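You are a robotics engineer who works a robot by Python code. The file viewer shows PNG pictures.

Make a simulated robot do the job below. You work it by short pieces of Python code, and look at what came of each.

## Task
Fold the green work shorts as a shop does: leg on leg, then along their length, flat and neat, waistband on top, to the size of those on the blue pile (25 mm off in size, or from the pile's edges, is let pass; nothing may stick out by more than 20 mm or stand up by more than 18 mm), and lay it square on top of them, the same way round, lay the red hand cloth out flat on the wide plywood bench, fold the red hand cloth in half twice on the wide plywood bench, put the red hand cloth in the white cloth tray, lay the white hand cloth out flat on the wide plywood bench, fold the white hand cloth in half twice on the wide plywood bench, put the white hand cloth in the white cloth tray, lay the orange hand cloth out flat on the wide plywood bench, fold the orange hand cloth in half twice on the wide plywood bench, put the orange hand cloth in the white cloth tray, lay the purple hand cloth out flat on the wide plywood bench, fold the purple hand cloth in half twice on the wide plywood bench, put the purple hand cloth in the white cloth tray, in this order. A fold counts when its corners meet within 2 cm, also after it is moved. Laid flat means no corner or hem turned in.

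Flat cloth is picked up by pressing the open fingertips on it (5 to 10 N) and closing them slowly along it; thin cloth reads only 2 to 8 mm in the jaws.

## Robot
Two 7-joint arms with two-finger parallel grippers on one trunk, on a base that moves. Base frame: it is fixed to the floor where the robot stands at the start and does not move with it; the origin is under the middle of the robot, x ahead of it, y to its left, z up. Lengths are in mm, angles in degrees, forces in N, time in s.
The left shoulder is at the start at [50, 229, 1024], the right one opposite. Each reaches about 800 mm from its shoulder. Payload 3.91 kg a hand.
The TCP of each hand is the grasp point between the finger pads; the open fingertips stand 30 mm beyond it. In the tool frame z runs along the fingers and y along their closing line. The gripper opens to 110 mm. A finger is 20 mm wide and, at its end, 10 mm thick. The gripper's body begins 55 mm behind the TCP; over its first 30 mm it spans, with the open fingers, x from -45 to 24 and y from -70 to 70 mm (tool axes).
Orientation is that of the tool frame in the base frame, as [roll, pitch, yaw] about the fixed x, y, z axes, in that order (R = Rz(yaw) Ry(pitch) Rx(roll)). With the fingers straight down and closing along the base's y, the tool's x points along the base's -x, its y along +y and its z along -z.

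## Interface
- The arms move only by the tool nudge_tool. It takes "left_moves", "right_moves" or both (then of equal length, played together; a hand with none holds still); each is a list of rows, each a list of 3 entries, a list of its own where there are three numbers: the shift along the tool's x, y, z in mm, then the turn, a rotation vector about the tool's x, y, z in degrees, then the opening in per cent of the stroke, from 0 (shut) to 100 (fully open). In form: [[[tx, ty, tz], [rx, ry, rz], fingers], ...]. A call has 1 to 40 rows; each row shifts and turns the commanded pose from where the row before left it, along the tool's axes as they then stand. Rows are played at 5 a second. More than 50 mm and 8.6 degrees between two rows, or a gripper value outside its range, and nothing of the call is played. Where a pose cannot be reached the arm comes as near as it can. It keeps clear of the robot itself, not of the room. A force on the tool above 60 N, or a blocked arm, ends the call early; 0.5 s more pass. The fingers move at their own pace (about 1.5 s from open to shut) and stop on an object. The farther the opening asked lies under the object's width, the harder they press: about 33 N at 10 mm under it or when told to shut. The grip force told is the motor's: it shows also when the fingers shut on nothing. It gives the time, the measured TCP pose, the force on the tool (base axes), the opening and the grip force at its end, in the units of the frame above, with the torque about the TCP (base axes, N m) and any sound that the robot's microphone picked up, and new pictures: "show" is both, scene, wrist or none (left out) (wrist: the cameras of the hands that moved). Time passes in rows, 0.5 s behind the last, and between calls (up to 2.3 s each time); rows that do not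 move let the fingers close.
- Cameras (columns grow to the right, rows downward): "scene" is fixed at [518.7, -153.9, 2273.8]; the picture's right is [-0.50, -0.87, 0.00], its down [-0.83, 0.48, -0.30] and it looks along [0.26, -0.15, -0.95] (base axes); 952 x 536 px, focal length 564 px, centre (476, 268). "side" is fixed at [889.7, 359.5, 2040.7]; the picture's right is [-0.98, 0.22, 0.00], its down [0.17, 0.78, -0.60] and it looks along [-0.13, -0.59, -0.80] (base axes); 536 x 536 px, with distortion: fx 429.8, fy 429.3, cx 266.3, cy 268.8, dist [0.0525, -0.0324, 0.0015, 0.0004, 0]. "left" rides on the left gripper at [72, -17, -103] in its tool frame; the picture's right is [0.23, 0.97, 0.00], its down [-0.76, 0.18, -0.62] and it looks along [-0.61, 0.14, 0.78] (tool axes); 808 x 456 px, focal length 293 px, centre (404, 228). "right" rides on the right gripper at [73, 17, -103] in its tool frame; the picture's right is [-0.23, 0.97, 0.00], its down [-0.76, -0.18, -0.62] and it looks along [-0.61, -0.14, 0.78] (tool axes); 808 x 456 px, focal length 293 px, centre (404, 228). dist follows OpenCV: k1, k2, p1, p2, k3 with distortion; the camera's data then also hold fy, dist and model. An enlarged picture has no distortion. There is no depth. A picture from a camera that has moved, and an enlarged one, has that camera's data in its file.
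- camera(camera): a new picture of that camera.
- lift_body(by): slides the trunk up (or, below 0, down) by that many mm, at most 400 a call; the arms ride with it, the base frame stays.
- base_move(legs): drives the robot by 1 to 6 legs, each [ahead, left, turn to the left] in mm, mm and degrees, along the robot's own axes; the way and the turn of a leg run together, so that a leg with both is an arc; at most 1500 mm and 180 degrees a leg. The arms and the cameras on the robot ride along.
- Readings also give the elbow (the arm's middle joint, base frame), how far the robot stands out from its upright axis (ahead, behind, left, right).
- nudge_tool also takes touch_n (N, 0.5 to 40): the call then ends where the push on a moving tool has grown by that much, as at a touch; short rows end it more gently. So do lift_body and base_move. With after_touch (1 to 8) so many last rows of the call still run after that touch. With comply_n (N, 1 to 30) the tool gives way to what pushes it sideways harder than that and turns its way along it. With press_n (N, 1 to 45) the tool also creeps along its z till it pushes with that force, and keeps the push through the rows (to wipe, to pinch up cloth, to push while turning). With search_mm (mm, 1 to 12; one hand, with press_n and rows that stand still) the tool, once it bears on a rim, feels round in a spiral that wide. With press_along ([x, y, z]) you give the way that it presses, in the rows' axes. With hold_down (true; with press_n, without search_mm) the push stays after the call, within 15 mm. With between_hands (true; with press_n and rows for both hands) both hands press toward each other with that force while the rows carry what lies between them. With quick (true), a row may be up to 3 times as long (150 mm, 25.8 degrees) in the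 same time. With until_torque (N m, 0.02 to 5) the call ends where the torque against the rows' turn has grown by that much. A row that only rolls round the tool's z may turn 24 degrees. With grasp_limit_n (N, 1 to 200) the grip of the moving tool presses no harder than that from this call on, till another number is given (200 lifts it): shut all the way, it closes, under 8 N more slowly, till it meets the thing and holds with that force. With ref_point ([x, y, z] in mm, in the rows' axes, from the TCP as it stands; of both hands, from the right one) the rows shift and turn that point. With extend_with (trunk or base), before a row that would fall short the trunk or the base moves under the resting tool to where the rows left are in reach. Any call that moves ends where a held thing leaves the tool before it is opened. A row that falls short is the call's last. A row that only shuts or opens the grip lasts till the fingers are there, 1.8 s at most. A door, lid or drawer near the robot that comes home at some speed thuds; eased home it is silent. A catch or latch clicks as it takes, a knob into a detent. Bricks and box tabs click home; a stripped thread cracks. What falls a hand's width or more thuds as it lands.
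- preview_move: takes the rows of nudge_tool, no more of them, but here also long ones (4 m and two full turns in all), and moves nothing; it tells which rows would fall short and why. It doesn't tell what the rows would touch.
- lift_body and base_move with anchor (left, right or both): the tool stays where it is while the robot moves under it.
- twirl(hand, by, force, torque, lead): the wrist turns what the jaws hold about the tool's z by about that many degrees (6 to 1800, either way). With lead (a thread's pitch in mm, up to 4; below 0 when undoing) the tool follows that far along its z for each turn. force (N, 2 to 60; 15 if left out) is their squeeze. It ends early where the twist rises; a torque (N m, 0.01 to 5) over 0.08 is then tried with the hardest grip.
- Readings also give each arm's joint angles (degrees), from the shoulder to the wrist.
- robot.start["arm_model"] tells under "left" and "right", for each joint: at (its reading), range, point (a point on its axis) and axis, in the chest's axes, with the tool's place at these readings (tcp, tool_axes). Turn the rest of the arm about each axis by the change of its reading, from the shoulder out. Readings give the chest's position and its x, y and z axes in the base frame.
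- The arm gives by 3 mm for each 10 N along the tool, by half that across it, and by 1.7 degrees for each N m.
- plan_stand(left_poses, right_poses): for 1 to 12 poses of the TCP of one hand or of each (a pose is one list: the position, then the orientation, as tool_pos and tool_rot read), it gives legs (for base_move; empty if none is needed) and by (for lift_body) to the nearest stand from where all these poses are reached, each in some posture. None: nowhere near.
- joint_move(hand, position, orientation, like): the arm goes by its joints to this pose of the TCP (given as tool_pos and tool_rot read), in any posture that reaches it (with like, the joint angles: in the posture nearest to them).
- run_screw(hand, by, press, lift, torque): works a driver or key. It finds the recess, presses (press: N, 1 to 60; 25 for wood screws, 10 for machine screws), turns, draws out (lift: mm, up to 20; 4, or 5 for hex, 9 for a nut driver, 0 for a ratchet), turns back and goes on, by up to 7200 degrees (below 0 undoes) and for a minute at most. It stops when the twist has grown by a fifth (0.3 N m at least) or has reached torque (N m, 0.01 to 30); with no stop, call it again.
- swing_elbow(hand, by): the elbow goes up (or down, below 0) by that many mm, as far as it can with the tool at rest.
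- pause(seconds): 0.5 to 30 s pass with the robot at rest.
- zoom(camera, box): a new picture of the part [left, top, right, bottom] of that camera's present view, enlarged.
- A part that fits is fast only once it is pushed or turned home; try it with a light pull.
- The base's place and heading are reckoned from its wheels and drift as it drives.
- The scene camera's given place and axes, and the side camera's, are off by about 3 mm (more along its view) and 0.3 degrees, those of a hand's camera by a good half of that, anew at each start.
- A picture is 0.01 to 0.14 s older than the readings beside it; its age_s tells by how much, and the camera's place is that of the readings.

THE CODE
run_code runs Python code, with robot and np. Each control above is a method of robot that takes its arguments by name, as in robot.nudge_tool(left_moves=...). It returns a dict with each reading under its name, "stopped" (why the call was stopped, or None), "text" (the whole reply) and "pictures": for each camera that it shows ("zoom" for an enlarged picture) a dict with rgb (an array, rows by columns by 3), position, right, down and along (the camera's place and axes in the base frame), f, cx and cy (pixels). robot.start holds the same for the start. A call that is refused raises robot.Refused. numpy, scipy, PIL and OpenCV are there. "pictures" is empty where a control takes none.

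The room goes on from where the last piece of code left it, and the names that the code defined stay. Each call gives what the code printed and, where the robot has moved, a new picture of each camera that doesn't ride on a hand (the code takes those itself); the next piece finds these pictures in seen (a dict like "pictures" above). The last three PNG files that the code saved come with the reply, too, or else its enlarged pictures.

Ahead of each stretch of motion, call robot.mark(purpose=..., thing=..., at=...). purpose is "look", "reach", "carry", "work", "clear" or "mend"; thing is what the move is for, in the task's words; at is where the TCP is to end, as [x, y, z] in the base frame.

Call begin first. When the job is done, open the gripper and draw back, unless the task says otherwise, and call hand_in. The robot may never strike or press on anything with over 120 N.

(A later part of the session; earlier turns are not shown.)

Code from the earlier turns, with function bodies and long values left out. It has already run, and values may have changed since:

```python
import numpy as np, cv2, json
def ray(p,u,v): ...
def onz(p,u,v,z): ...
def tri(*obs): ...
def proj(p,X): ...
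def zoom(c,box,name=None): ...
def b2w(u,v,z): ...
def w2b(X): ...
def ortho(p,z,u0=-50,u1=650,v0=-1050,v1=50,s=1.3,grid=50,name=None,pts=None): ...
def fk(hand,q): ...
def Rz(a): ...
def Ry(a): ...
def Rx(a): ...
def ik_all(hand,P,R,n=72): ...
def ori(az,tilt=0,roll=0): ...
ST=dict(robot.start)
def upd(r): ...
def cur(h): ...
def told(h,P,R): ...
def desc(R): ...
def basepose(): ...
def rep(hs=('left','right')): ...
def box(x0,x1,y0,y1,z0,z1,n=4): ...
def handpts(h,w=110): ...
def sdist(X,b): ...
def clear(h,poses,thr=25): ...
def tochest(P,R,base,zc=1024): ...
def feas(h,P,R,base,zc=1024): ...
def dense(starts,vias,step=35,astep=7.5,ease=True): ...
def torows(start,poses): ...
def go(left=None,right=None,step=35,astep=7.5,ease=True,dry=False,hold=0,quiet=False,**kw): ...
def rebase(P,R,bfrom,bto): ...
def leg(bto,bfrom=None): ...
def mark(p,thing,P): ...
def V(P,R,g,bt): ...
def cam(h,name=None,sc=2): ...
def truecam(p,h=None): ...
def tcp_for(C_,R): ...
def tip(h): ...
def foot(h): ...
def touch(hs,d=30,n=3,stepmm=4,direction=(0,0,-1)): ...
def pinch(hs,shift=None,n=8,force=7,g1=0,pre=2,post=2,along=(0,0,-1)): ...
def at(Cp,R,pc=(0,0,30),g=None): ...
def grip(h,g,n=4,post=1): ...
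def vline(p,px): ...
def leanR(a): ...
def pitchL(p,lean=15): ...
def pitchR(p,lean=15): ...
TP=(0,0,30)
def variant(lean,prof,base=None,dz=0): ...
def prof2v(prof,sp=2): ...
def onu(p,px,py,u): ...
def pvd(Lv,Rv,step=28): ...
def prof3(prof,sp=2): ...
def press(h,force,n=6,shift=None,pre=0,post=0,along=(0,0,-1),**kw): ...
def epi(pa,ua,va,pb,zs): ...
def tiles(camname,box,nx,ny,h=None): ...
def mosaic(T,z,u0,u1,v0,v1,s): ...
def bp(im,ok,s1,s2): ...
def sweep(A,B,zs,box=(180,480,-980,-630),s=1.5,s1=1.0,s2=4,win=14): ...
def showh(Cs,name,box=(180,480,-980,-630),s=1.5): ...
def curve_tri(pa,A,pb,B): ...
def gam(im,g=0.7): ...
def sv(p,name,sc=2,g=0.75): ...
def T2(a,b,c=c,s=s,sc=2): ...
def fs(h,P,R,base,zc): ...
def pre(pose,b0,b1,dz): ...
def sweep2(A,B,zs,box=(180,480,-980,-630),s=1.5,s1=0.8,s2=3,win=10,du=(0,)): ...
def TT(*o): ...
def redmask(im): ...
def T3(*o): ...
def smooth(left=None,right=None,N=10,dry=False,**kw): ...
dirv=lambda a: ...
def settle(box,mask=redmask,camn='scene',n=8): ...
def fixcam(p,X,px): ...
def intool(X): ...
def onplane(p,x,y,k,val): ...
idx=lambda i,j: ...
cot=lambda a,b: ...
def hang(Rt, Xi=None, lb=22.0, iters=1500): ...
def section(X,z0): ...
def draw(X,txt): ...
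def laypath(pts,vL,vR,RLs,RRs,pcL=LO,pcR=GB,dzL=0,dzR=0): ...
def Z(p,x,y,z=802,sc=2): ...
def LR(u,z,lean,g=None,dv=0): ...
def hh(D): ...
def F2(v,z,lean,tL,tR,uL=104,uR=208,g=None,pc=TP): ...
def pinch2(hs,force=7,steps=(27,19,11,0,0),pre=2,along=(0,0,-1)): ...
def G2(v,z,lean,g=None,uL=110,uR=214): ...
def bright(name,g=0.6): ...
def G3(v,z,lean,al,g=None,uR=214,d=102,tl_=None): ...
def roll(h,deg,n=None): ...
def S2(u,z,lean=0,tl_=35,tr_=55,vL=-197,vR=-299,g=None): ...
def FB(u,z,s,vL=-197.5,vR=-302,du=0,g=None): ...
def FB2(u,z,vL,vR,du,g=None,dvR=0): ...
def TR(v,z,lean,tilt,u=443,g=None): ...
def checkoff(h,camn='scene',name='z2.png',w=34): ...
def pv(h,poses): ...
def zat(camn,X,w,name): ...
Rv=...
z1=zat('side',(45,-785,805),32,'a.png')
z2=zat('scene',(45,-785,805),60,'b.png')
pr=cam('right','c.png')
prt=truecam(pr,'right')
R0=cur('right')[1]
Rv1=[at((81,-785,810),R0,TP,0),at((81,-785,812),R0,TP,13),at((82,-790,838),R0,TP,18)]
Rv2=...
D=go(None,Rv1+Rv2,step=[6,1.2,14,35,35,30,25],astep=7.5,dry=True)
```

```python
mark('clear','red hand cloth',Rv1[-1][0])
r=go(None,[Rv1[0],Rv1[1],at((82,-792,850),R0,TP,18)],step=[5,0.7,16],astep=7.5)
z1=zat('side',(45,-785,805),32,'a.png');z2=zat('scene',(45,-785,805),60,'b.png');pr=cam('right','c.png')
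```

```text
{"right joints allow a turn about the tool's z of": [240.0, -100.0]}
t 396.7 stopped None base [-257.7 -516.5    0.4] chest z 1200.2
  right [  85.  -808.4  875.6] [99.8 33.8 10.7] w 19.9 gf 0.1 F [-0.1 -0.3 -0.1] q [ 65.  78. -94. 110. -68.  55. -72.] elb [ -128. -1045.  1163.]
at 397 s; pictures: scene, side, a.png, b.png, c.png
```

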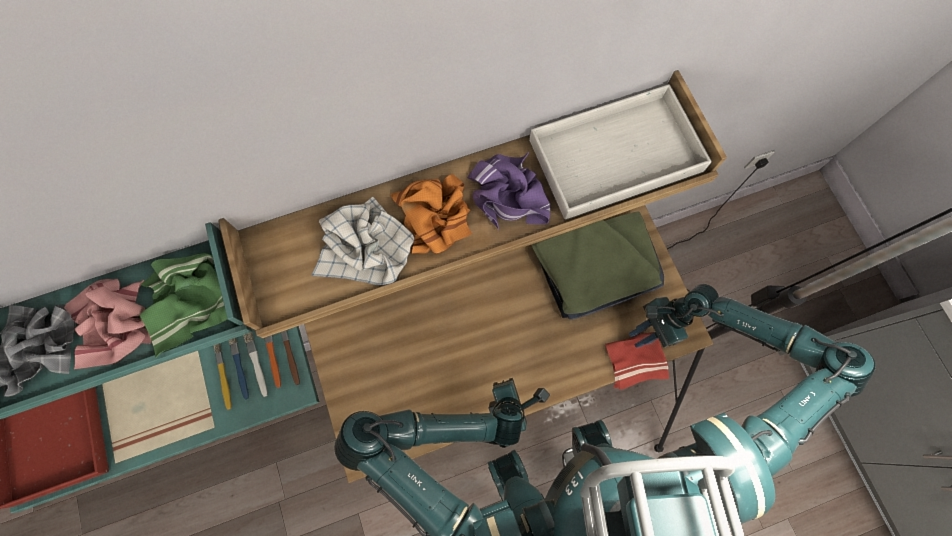

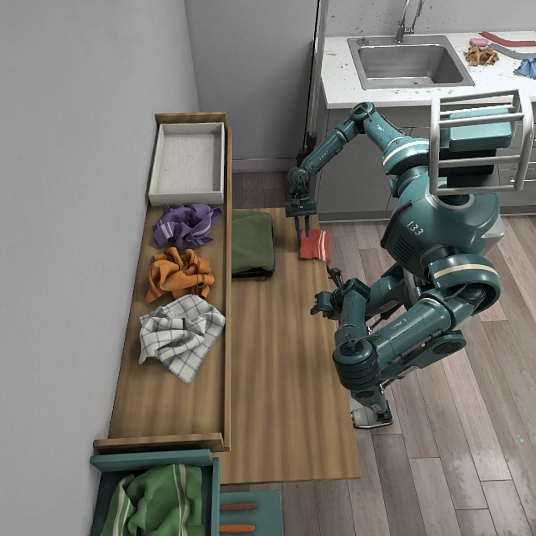

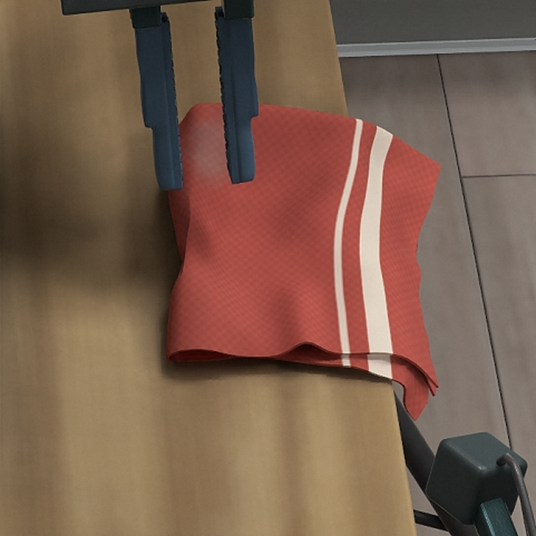

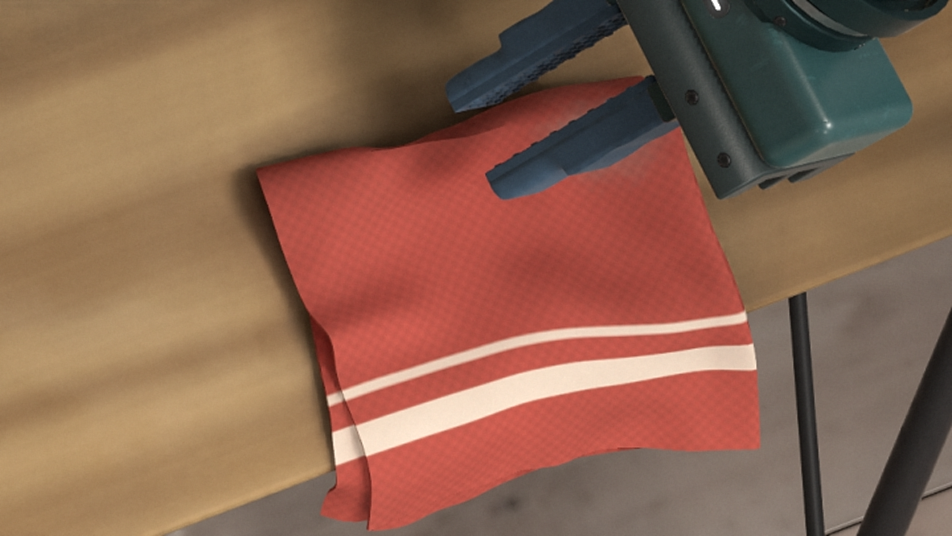

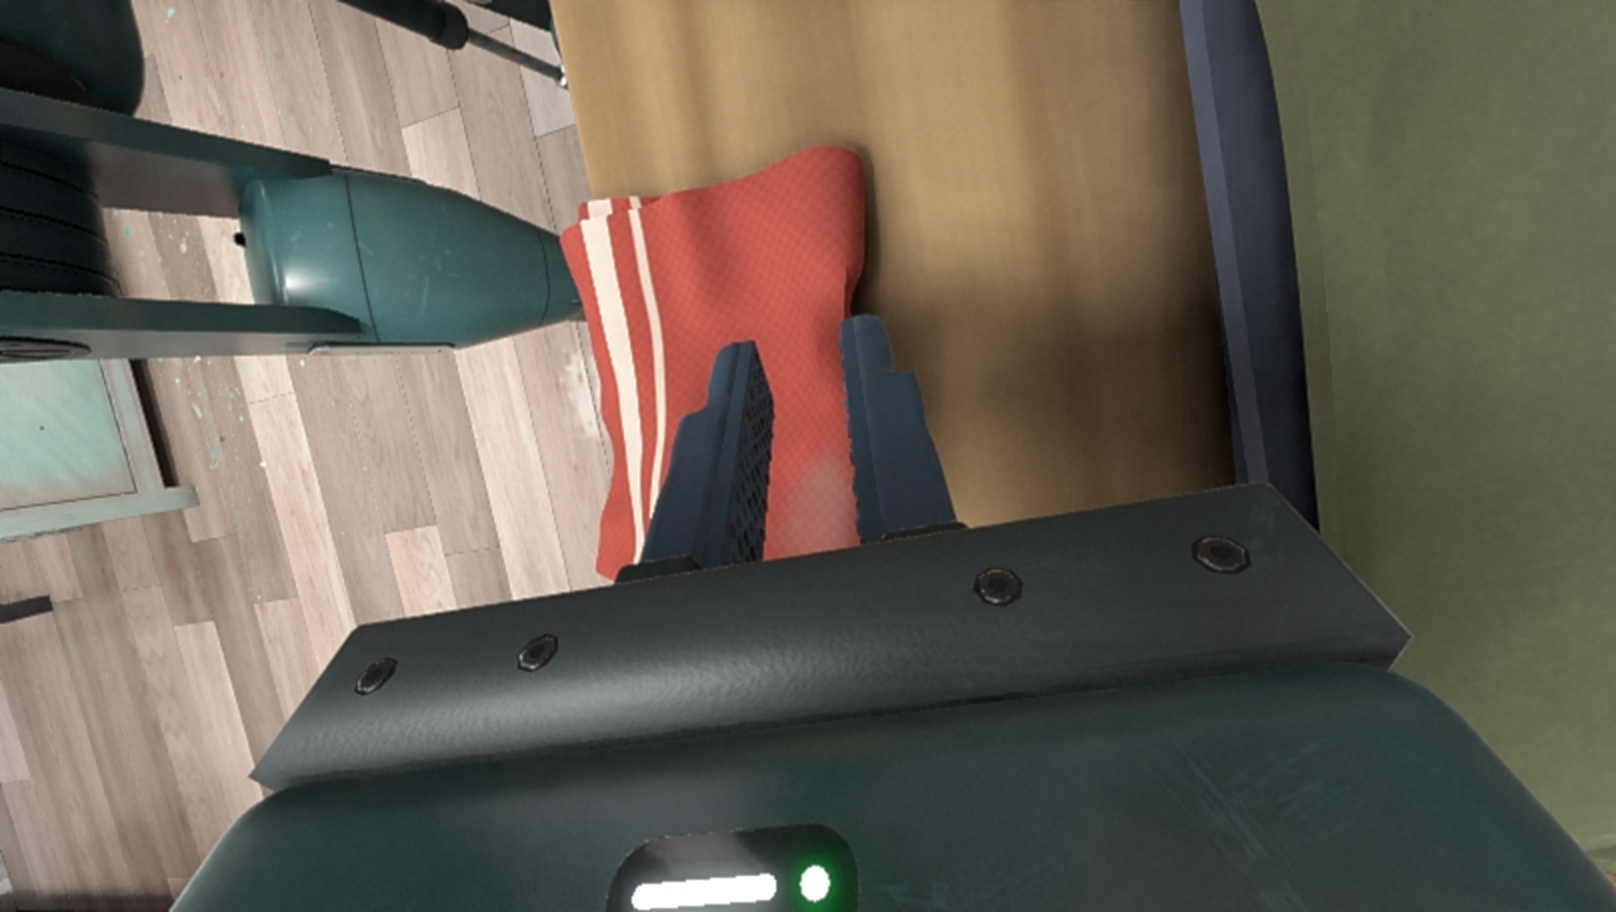

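```python
Rv2=[at((40,-795,882),ori(66,46,37),TP,28),at((-35,-788,875),ori(30,63,68),TP,38),at((-66,-780,835),ori(10,76,86),TP,46),at((-56,-774,797),ori(2,82,90),TP,48)]
D=go(None,Rv2,step=30,astep=8,dry=True)
print(robot.preview_move(right_moves=torows(cur('right'),D['right']+[at((-3,-772,799),ori(2,84,90),TP,48)]))['text'])
```

```text
rows 23 {'right': {}}
every row is in reach
every row is in reach
at 397 s; pictures: scene, side
```

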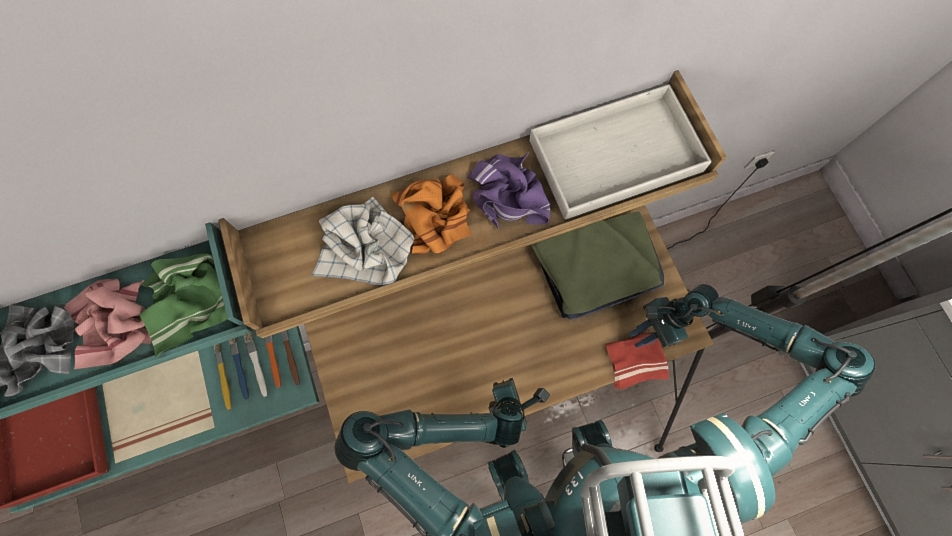

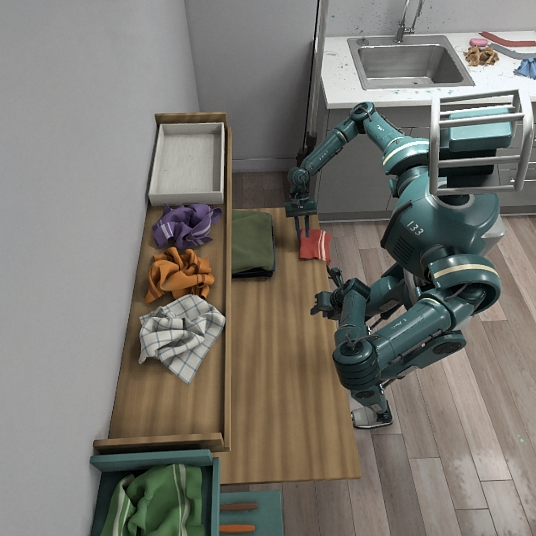

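```python
mark('reach','red hand cloth',at((-3,-772,799),ori(2,84,90))[0])
r=go(None,Rv2,step=30,astep=8)
z1=zat('side',(0,-785,805),32,'a.png');z2=zat('scene',(10,-785,805),60,'b.png');pr=cam('right','c.png');print(tip('right'))
```

```text
{"right joints allow a turn about the tool's z of": [100.0, -30.0]}
t 403.7 stopped None base [-257.7 -516.5    0.4] chest z 1199.9
  right [ -85.5 -775.   801.6] [ 2.  81.8 89.9] w 51.9 gf 0.1 F [-0.1  0.2  0.5] q [   8.   56. -113.  111.   94.  100. -143.] elb [-186. -993. 1012.]
[ -55.9 -774.   797.3]
at 404 s; pictures: scene, side, a.png, b.png, c.png
```

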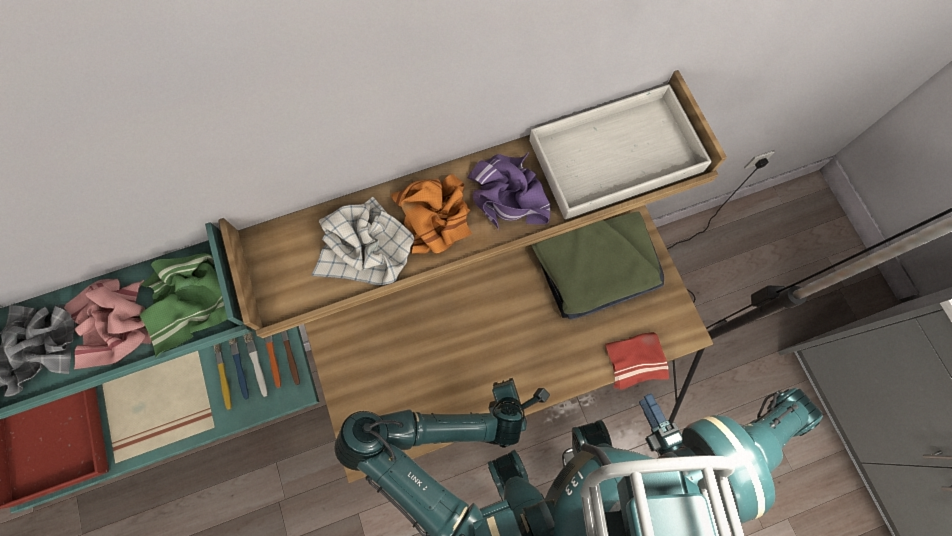

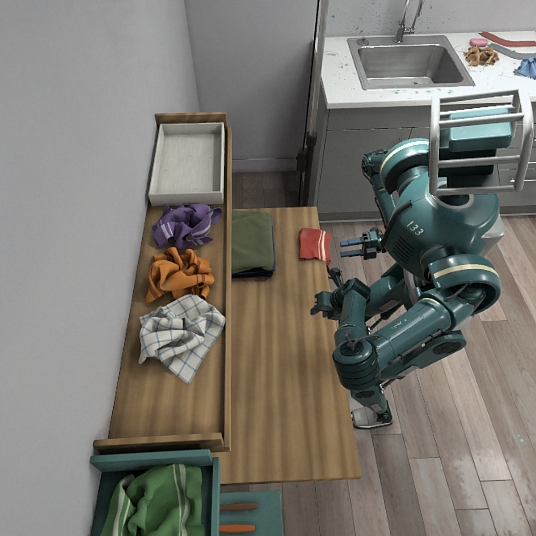

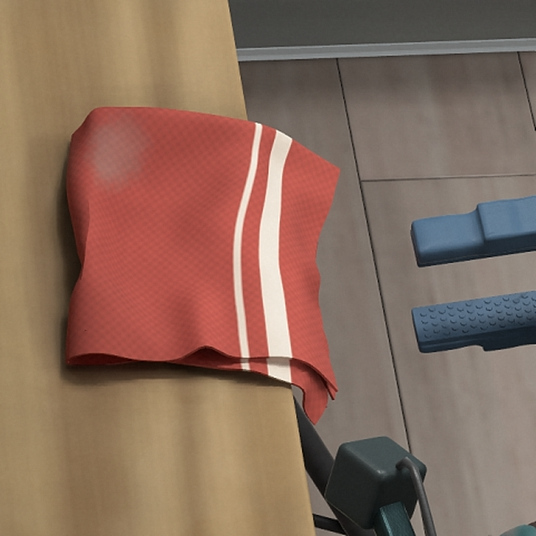

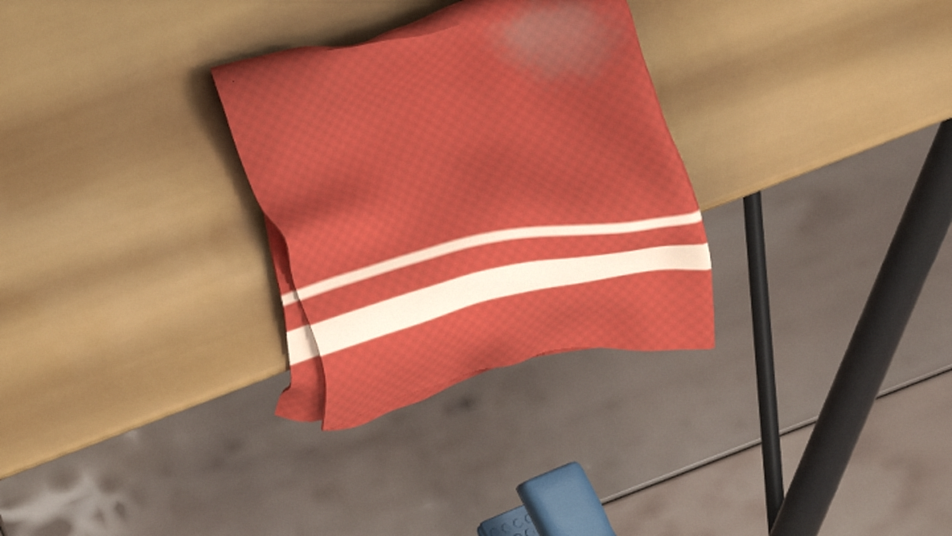

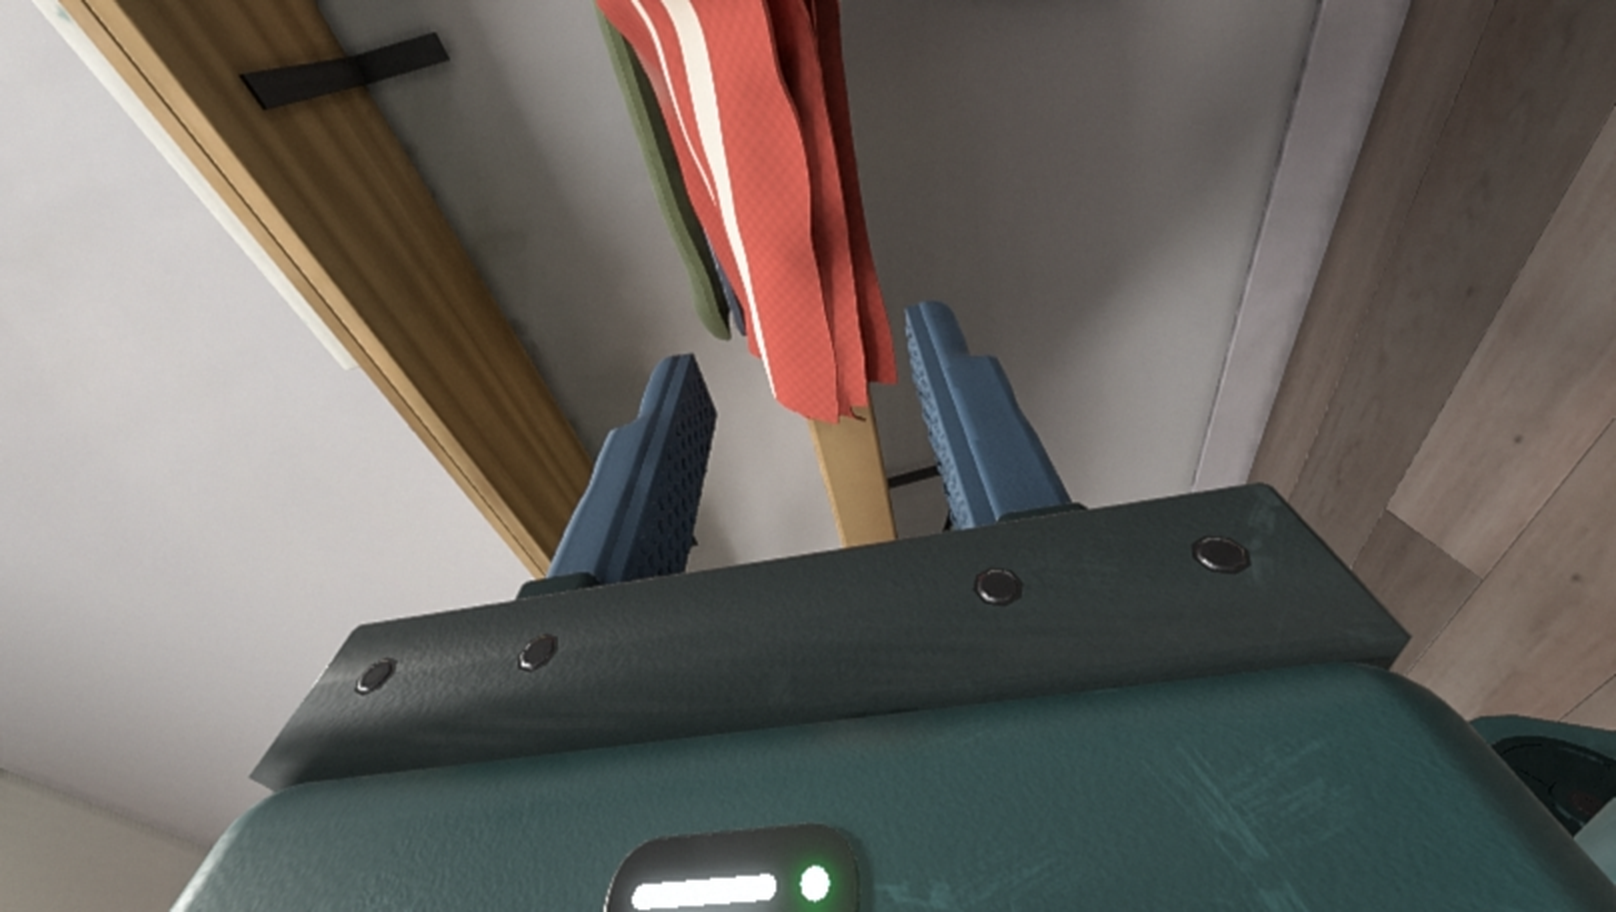

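```python
prt=truecam(pr,'right')
def onplane(p,x,y,ax,val,sc=2):
    o=w2b(np.array(p['position']));d=w2b(np.array(p['position'])+ray(p,x/sc,y/sc)[1] if isinstance(ray(p,x/sc,y/sc),tuple) else np.array(p['position'])+ray(p,x/sc,y/sc))-o
    return (o+d*(val-o[ax])/d[ax]).round(1)
print('bench edge top',[onplane(prt,*q,0,0) for q in[(810,422),(843,545)]],'bottom',[onplane(prt,*q,0,0) for q in[(870,385),(893,540)]])
for nm,pts in dict(top=[(837,420),(815,280),(800,170),(780,80)],l2=[(866,420),(850,280),(830,150)],l4=[(896,382),(870,270),(845,130)]).items():
    print(nm,[onplane(prt,*q,0,u_) for q in pts for u_ in((-22,) if nm!='l4' else (-14,))])
print('corner top',T3((prt,837,420,2),(z2,324,430,1)),'l2',T3((prt,866,420,2),(z2,324,425,1)),'bottom',T3((prt,896,382,2),(z1,311,424,1)),T3((prt,896,382,2),(z2,276,413,1)))
print('upper finger tip fixed cams',T3((z1,411,222,1),(z2,575,463,1)),'told',(cur('right')[0]+cur('right')[1]@[10,-36,30]).round(1))
print(Z(z2,545,353,798,1),Z(z2,470,375,798,1),Z(z2,400,408,798,1))
```

```text
bench edge top [array([   0. , -712.9,  802.8]), array([   0. , -637. ,  803.6])] bottom [array([   0. , -722.4,  776.5]), array([   0. , -631. ,  779.5])]
top [array([ -22. , -726.8,  793.1]), array([ -22. , -779. ,  789.6]), array([ -22. , -809.5,  787. ]), array([ -22. , -830.2,  787.1])]
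l2 [array([ -22. , -723.3,  783.1]), array([ -22. , -776. ,  779.4]), array([ -22. , -812.1,  778.2])]
l4 [array([ -14. , -730.2,  768.9]), array([ -14. , -773.8,  771.7]), array([ -14. , -814. ,  772.2])]
corner top (array([ -19.1, -722. ,  792.5]), [2.1, 2.1]) l2 (array([ -19.5, -722.6,  783.1]), [1.0, 1.0]) bottom (array([ -14.2, -727.5,  767.6]), [2.6, 2.6]) (array([  -6.9, -719. ,  766. ]), [5.2, 5.2])
upper finger tip fixed cams (array([ -57. , -775.9,  844.3]), [0.6, 0.6]) told [ -50.4 -783.7  833. ]
[ -22.6 -796.6  798. ] [ -20.6 -770.6  798. ] [ -22.4 -744.9  798. ]
at 404 s; pictures: none, as the robot has not moved
```

```python
Rc=ori(0,87,90)
def CL(u,z,gap,v=-774,R=None): return at((u,v,z),Rc if R is None else R,TP,gap/1.1)
Rv=[CL(-38,794,70),CL(12,794,70),CL(2,800,57),CL(-4,803,44),CL(-4,805,26),CL(-2,806,14)]
D=go(None,Rv,step=[12,20,6,4,1.2,1.5],astep=6,dry=True)
print([ (np.round(p+R@[0,0,30]).tolist(),round(g*1.1)) for p,R,g in D['right']])
carry=[at((-2,-774,860),ori(0,75,90)),at((30,-790,1000),ori(0,62,90)),at((100,-820,1200),ori(0,60,90)),at((200,-860,1340),ori(4,60,90)),at((380,-890,1345),ori(8,60,90)),at((490,-898,1300),ori(8,58,90)),at((410,-898,1190),ori(8,40,90))]
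pv('right',[Rv[1],Rv[-1]]+carry)
```

```text
rows 13 {'right': {('fing', 'bench'): (-1, 6)}}
every row is in reach
[([-53.0, -774.0, 796.0], 56), ([-43.0, -774.0, 794.0], 66), ([-27.0, -774.0, 794.0], 70), ([-2.0, -774.0, 794.0], 70), ([12.0, -774.0, 794.0], 70), ([9.0, -774.0, 796.0], 64), ([3.0, -774.0, 800.0], 58), ([-2.0, -774.0, 802.0], 51), ([-4.0, -774.0, 803.0], 43), ([-4.0, -774.0, 804.0], 33), ([-4.0, -774.0, 805.0], 23), ([-3.0, -774.0, 806.0], 17), ([-2.0, -774.0, 806.0], 14)]
right hand would fall short: row 4, 5, 6, 7, 8, 9 (row 4: joint 4 at its end (1 is at the shoulder); short by 105.0 mm and 9.0 degrees; another posture of the arm reaches the last pose; with extend_with the robot looks for a place from which the rows are in reach)
at 404 s; pictures: scene, side
```

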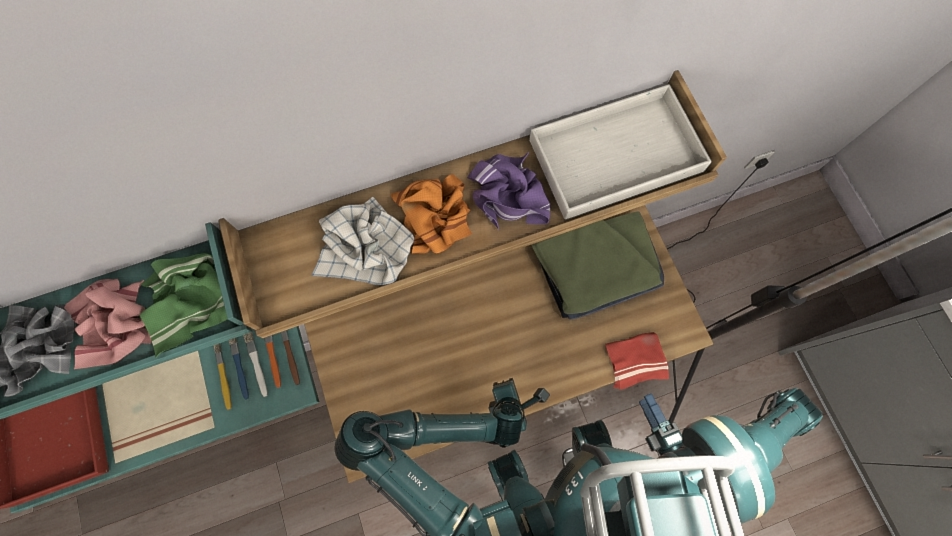

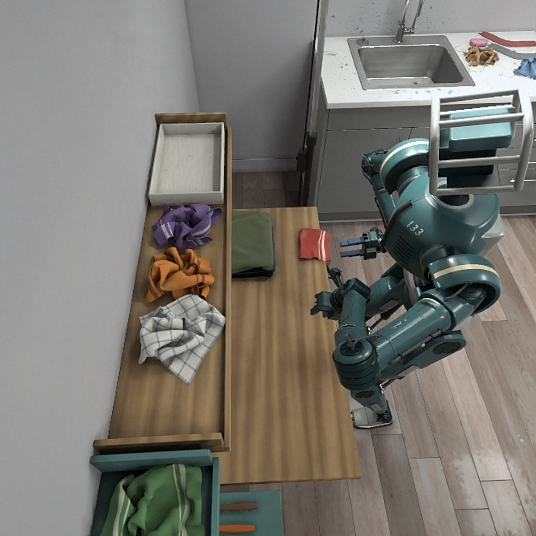

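```python
carry=[at((8,-776,860),ori(0,85,90)),at((50,-790,930),ori(0,84,90)),at((140,-860,1010),ori(2,78,90)),at((215,-895,1100),ori(4,68,90)),at((238,-898,1240),ori(6,62,90)),at((275,-898,1340),ori(8,60,90)),at((400,-898,1350),ori(8,60,90)),at((490,-898,1300),ori(8,58,90)),at((410,-898,1190),ori(8,40,90))]
pv('right',[Rv[1],Rv[-1]]+carry)
mark('reach','red hand cloth',Rv[1][0])
r=go(None,Rv[:2],step=[8,18],astep=5)
z1=zat('side',(0,-785,805),24,'a.png');z2=zat('scene',(10,-785,805),50,'b.png');pr=cam('right','c.png');print(tip('right'))
```

```text
right hand would fall short: row 5, 6, 7, 8, 9, 10 (row 5: joint 4 at its end (1 is at the shoulder); short by 71.0 mm and 3.0 degrees; another posture of the arm reaches the last pose; with extend_with the robot looks for a place from which the rows are in reach)
{"right joints allow a turn about the tool's z of": [90.0, -30.0]}
t 405.5 stopped None base [-257.7 -516.5    0.4] chest z 1200.0
  right [ -17.8 -773.9  795.1] [ 0.3 87.  90. ] w 68.2 gf 0.0 F [0.  0.4 0.7] q [  12.   54. -105.  107.   97.   95. -141.] elb [-170. -986. 1005.]
[  12.1 -773.8  793.5]
at 406 s; pictures: scene, side, a.png, b.png, c.png
```

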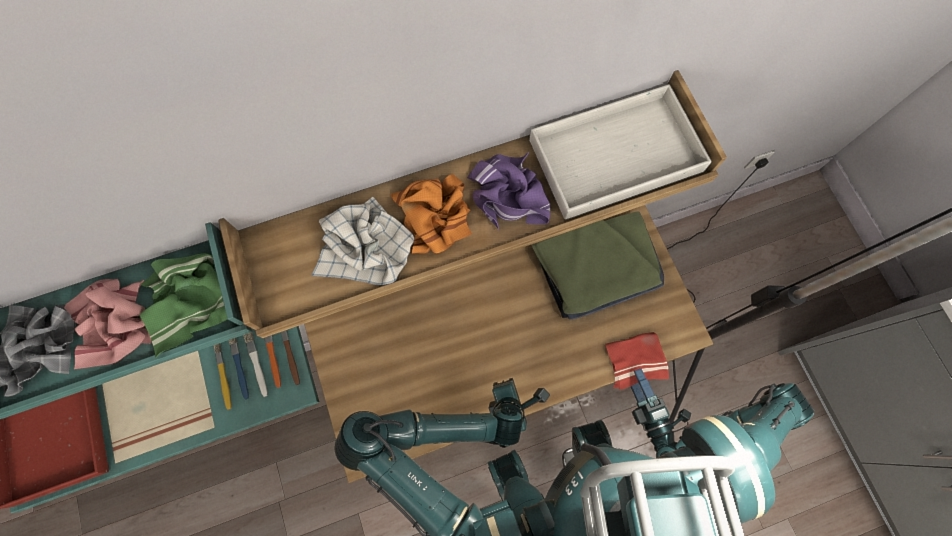

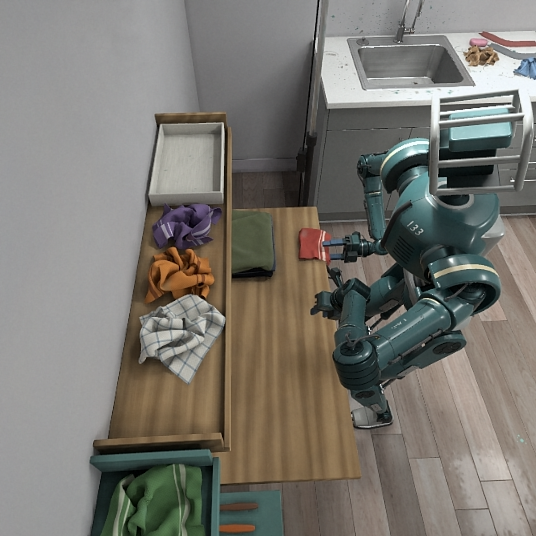

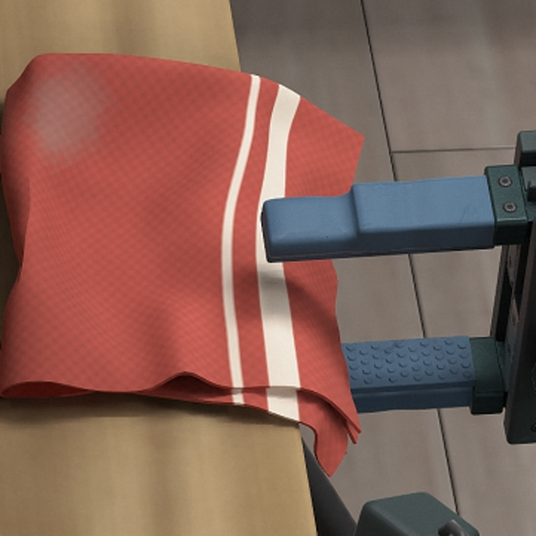

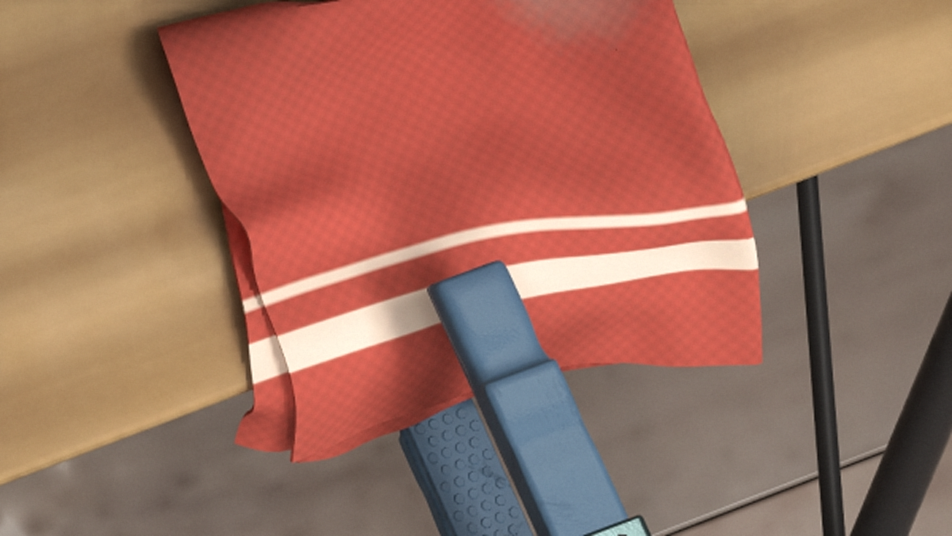

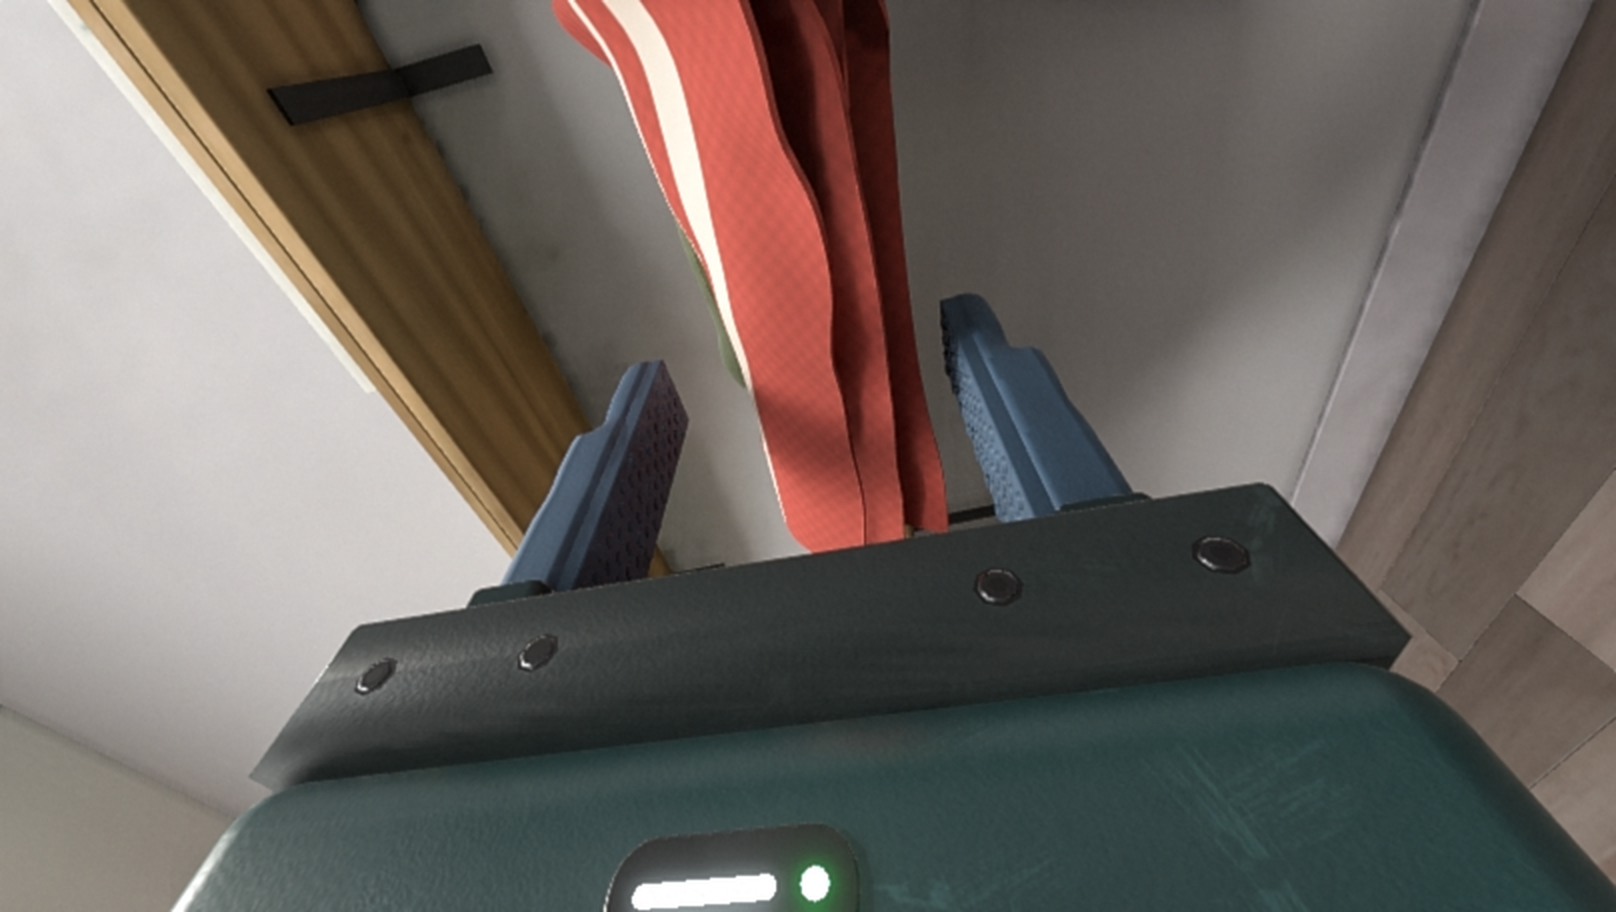

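```python
prt2=truecam(pr,'right')
def cut(p,pts,v):
    pts=np.array(pts,float);t=np.linspace(0,len(pts)-1,40);P=np.c_[np.interp(t,range(len(pts)),pts[:,0]),np.interp(t,range(len(pts)),pts[:,1])]
    return np.array([onplane(p,x,y,1,v) for x,y in P])[:,[0,2]]
for nm,a,b_ in[('top',[(837,420),(828,340),(815,280),(808,220),(800,170),(780,80)],[(866,545),(860,480),(835,380),(830,280),(815,200),(785,150),(765,60)]),('l2',[(866,420),(858,340),(850,280),(840,210),(830,150)],[(905,540),(895,440),(880,310),(865,210),(850,130)]),('bot',[(896,382),(880,320),(870,270),(858,200),(845,130)],[(948,530),(940,470),(920,380),(905,290),(897,200),(890,100)])]:
    A=cut(prt,a,-774);B=cut(prt2,b_,-774);d=np.linalg.norm(A[:,None]-B[None],axis=2);i,j=np.unravel_index(d.argmin(),d.shape);print(nm,A[i],B[j],d.min().round(1))
print('finger',T3((z1,264,203,1),(z2,504,262,1)),(cur('right')[0]+cur('right')[1]@[10,-44,30]).round(1))
```

```text
top [ -8.1 788.6] [ -8.1 788.2] 0.4
l2 [-24.  779.8] [-23.1 778.1] 1.9
bot [-11.7 771.3] [-12.1 769.8] 1.6
finger (array([   7.3, -779.4,  845.9]), [0.9, 0.9]) [  14.5 -783.8  837.5]
at 406 s; pictures: none, as the robot has not moved
```

```python
Rv=[CL(12,797,63),CL(2,800,53),CL(-5,803,40),CL(-5,805,25),CL(-1,807,14)]
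mark('reach','red hand cloth',Rv[-1][0])
r=go(None,Rv,step=[2,6,4,1.1,2],astep=6)
pr0=cam('right','b.png')
r=grip('right',0,1,1);rep(['right'])
z1=zat('side',(0,-785,805),24,'a.png');pr=cam('right','c.png');print(tip('right'))
```

```text
{"right joints allow a turn about the tool's z of": [90.0, -30.0]}
t 408.2 stopped None base [-257.7 -516.5    0.4] chest z 1200.0
  right [ -31.7 -774.2  808.8] [-0.1 86.8 90. ] w 15.6 gf 0.1 F [-0.   0.1  0.5] q [  10.   56. -106.  110.   96.   97. -143.] elb [-177. -992. 1011.]
t 409.2 stopped None base [-257.7 -516.5    0.4] chest z 1200.0
  right [ -31.6 -774.2  808.8] [-0.1 86.8 90. ] w 4.1 gf 33.0 F [-0.   0.1  0.6] q [  10.   56. -106.  110.   96.   97. -143.] elb [-177. -992. 1011.]
[  -1.6 -774.3  807.1]
at 409 s; pictures: scene, side, b.png, a.png, c.png
```

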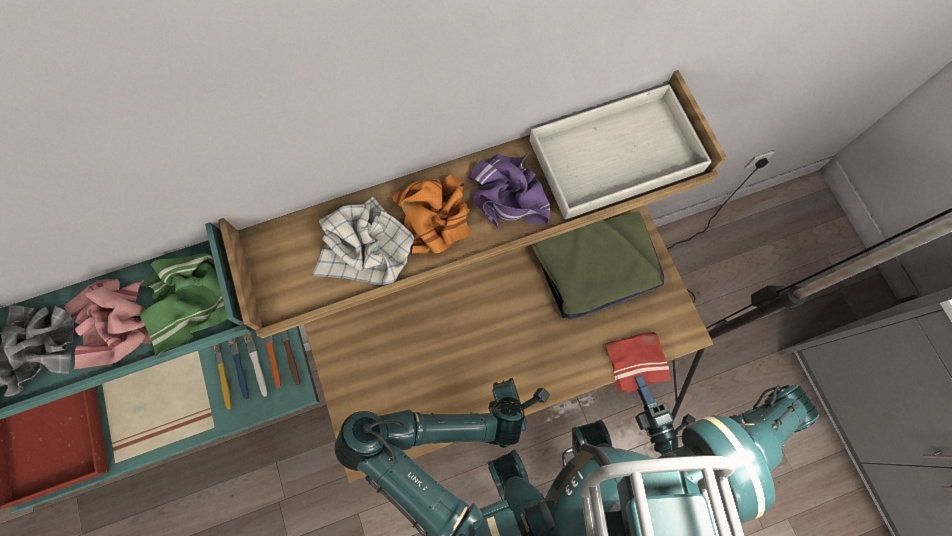

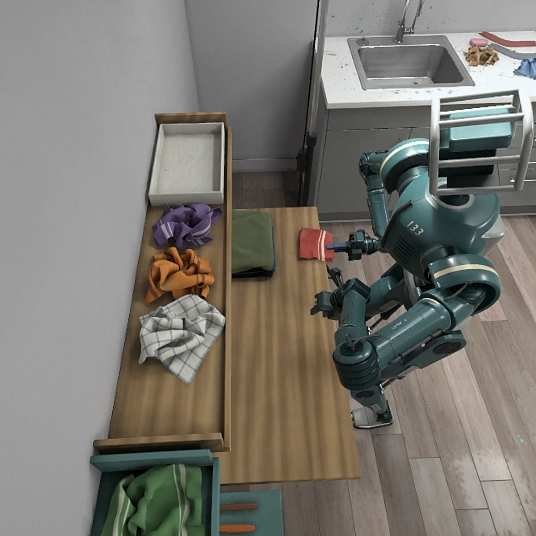

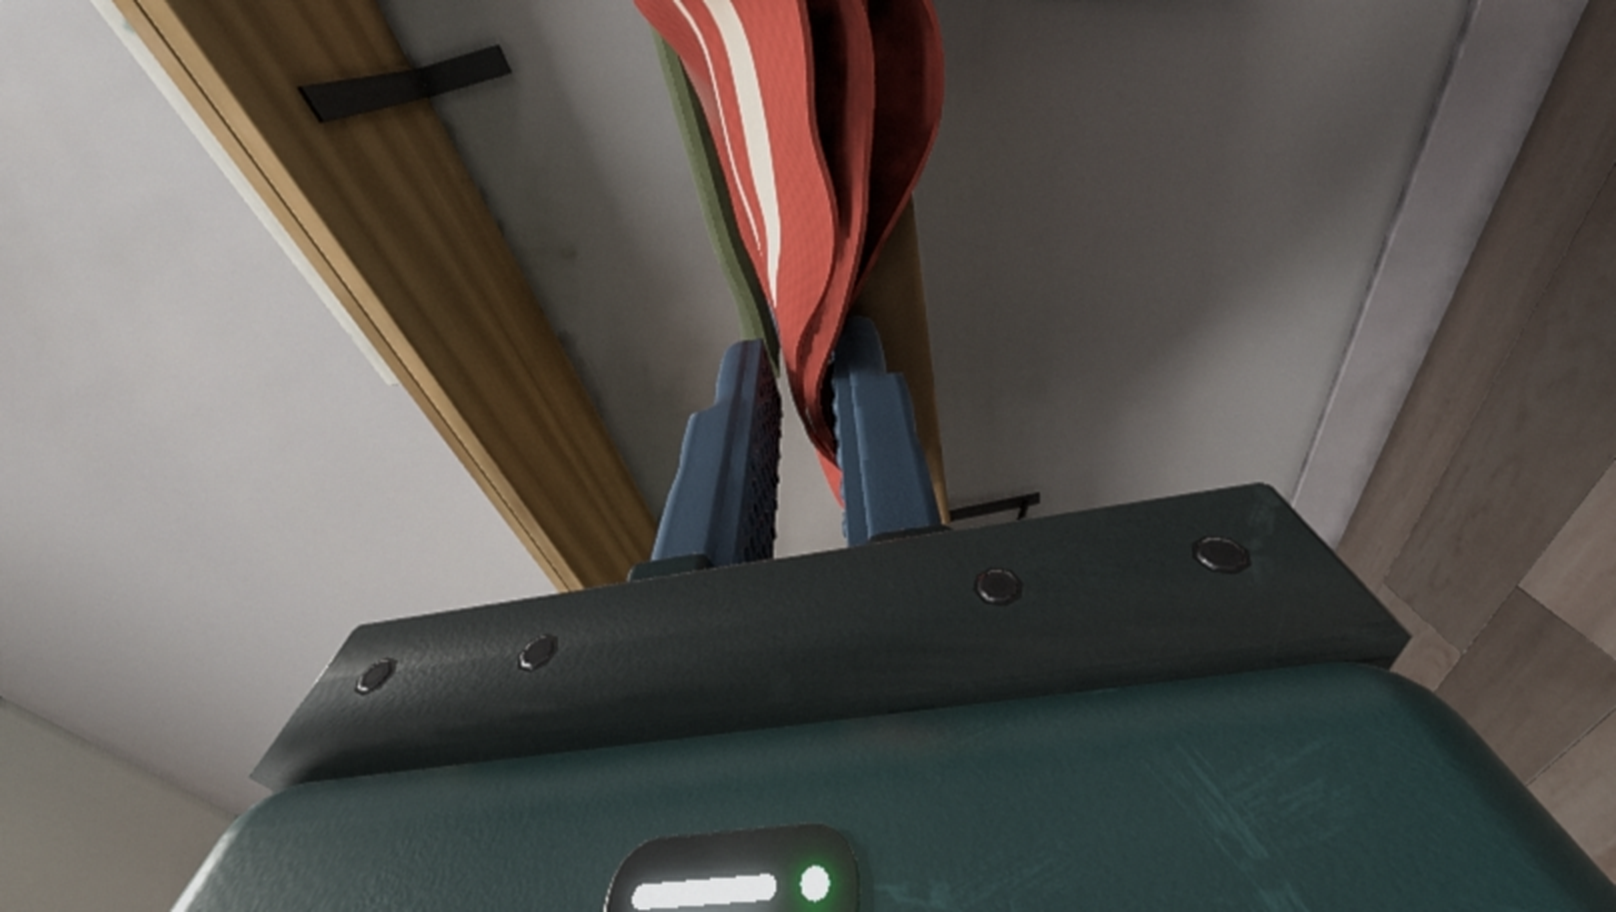

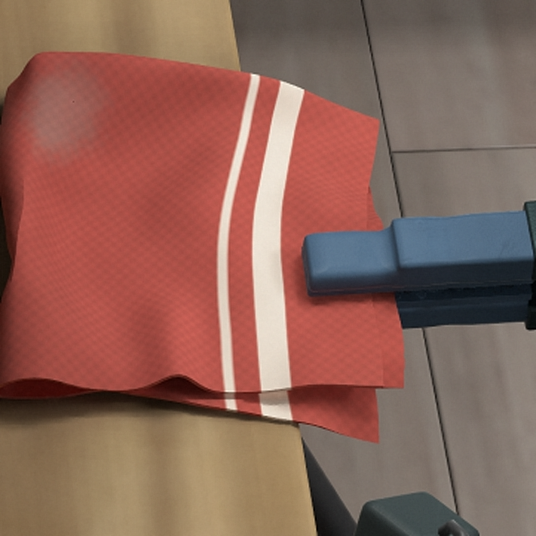

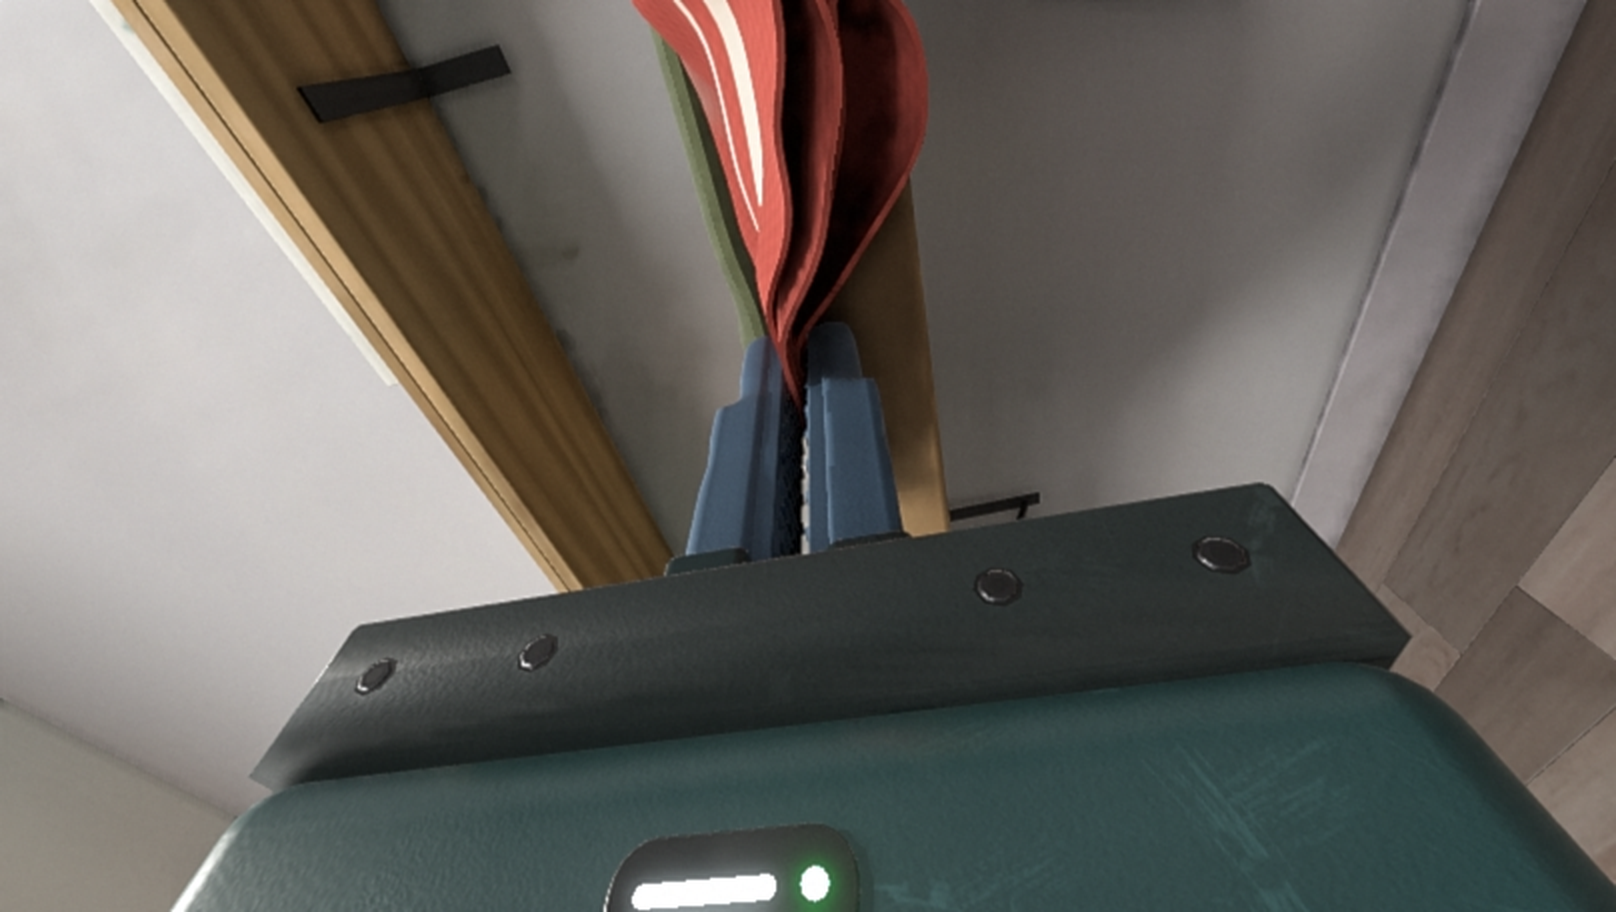

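```python
def wd(D,h='right',b=None,zc=None):
    b=basepose() if b is None else b;zc=ST['chest position'][2] if zc is None else zc
    out=[]
    for P,R,g in D[h]:
        Pc,Rc_=tochest(P,R,b,zc);out.append(int(np.linalg.norm(Pc-Rc_[:,2]*190-[50,229*(1 if h=='left' else -1),0])))
    return out
carry=[at((6,-778,860),ori(2,86,90)),at((50,-830,930),ori(12,82,90)),at((130,-900,1005),ori(22,74,90)),at((205,-915,1100),ori(24,66,90)),at((235,-910,1240),ori(18,62,90)),at((275,-900,1338),ori(12,60,90)),at((400,-898,1345),ori(8,60,90)),at((485,-898,1315),ori(8,58,90))]
D=go(None,carry,step=[22,30,35,35,35,35,35,30],astep=6,dry=True);print(wd(D))
```

```text
rows 29 {'right': {('fing', 'bench'): (5, 0)}}
every row is in reach
[374, 354, 332, 310, 292, 280, 273, 274, 283, 296, 305, 313, 325, 336, 341, 344, 351, 362, 378, 399, 421, 437, 459, 488, 516, 540, 561, 578, 584]
at 409 s; pictures: scene, side
```

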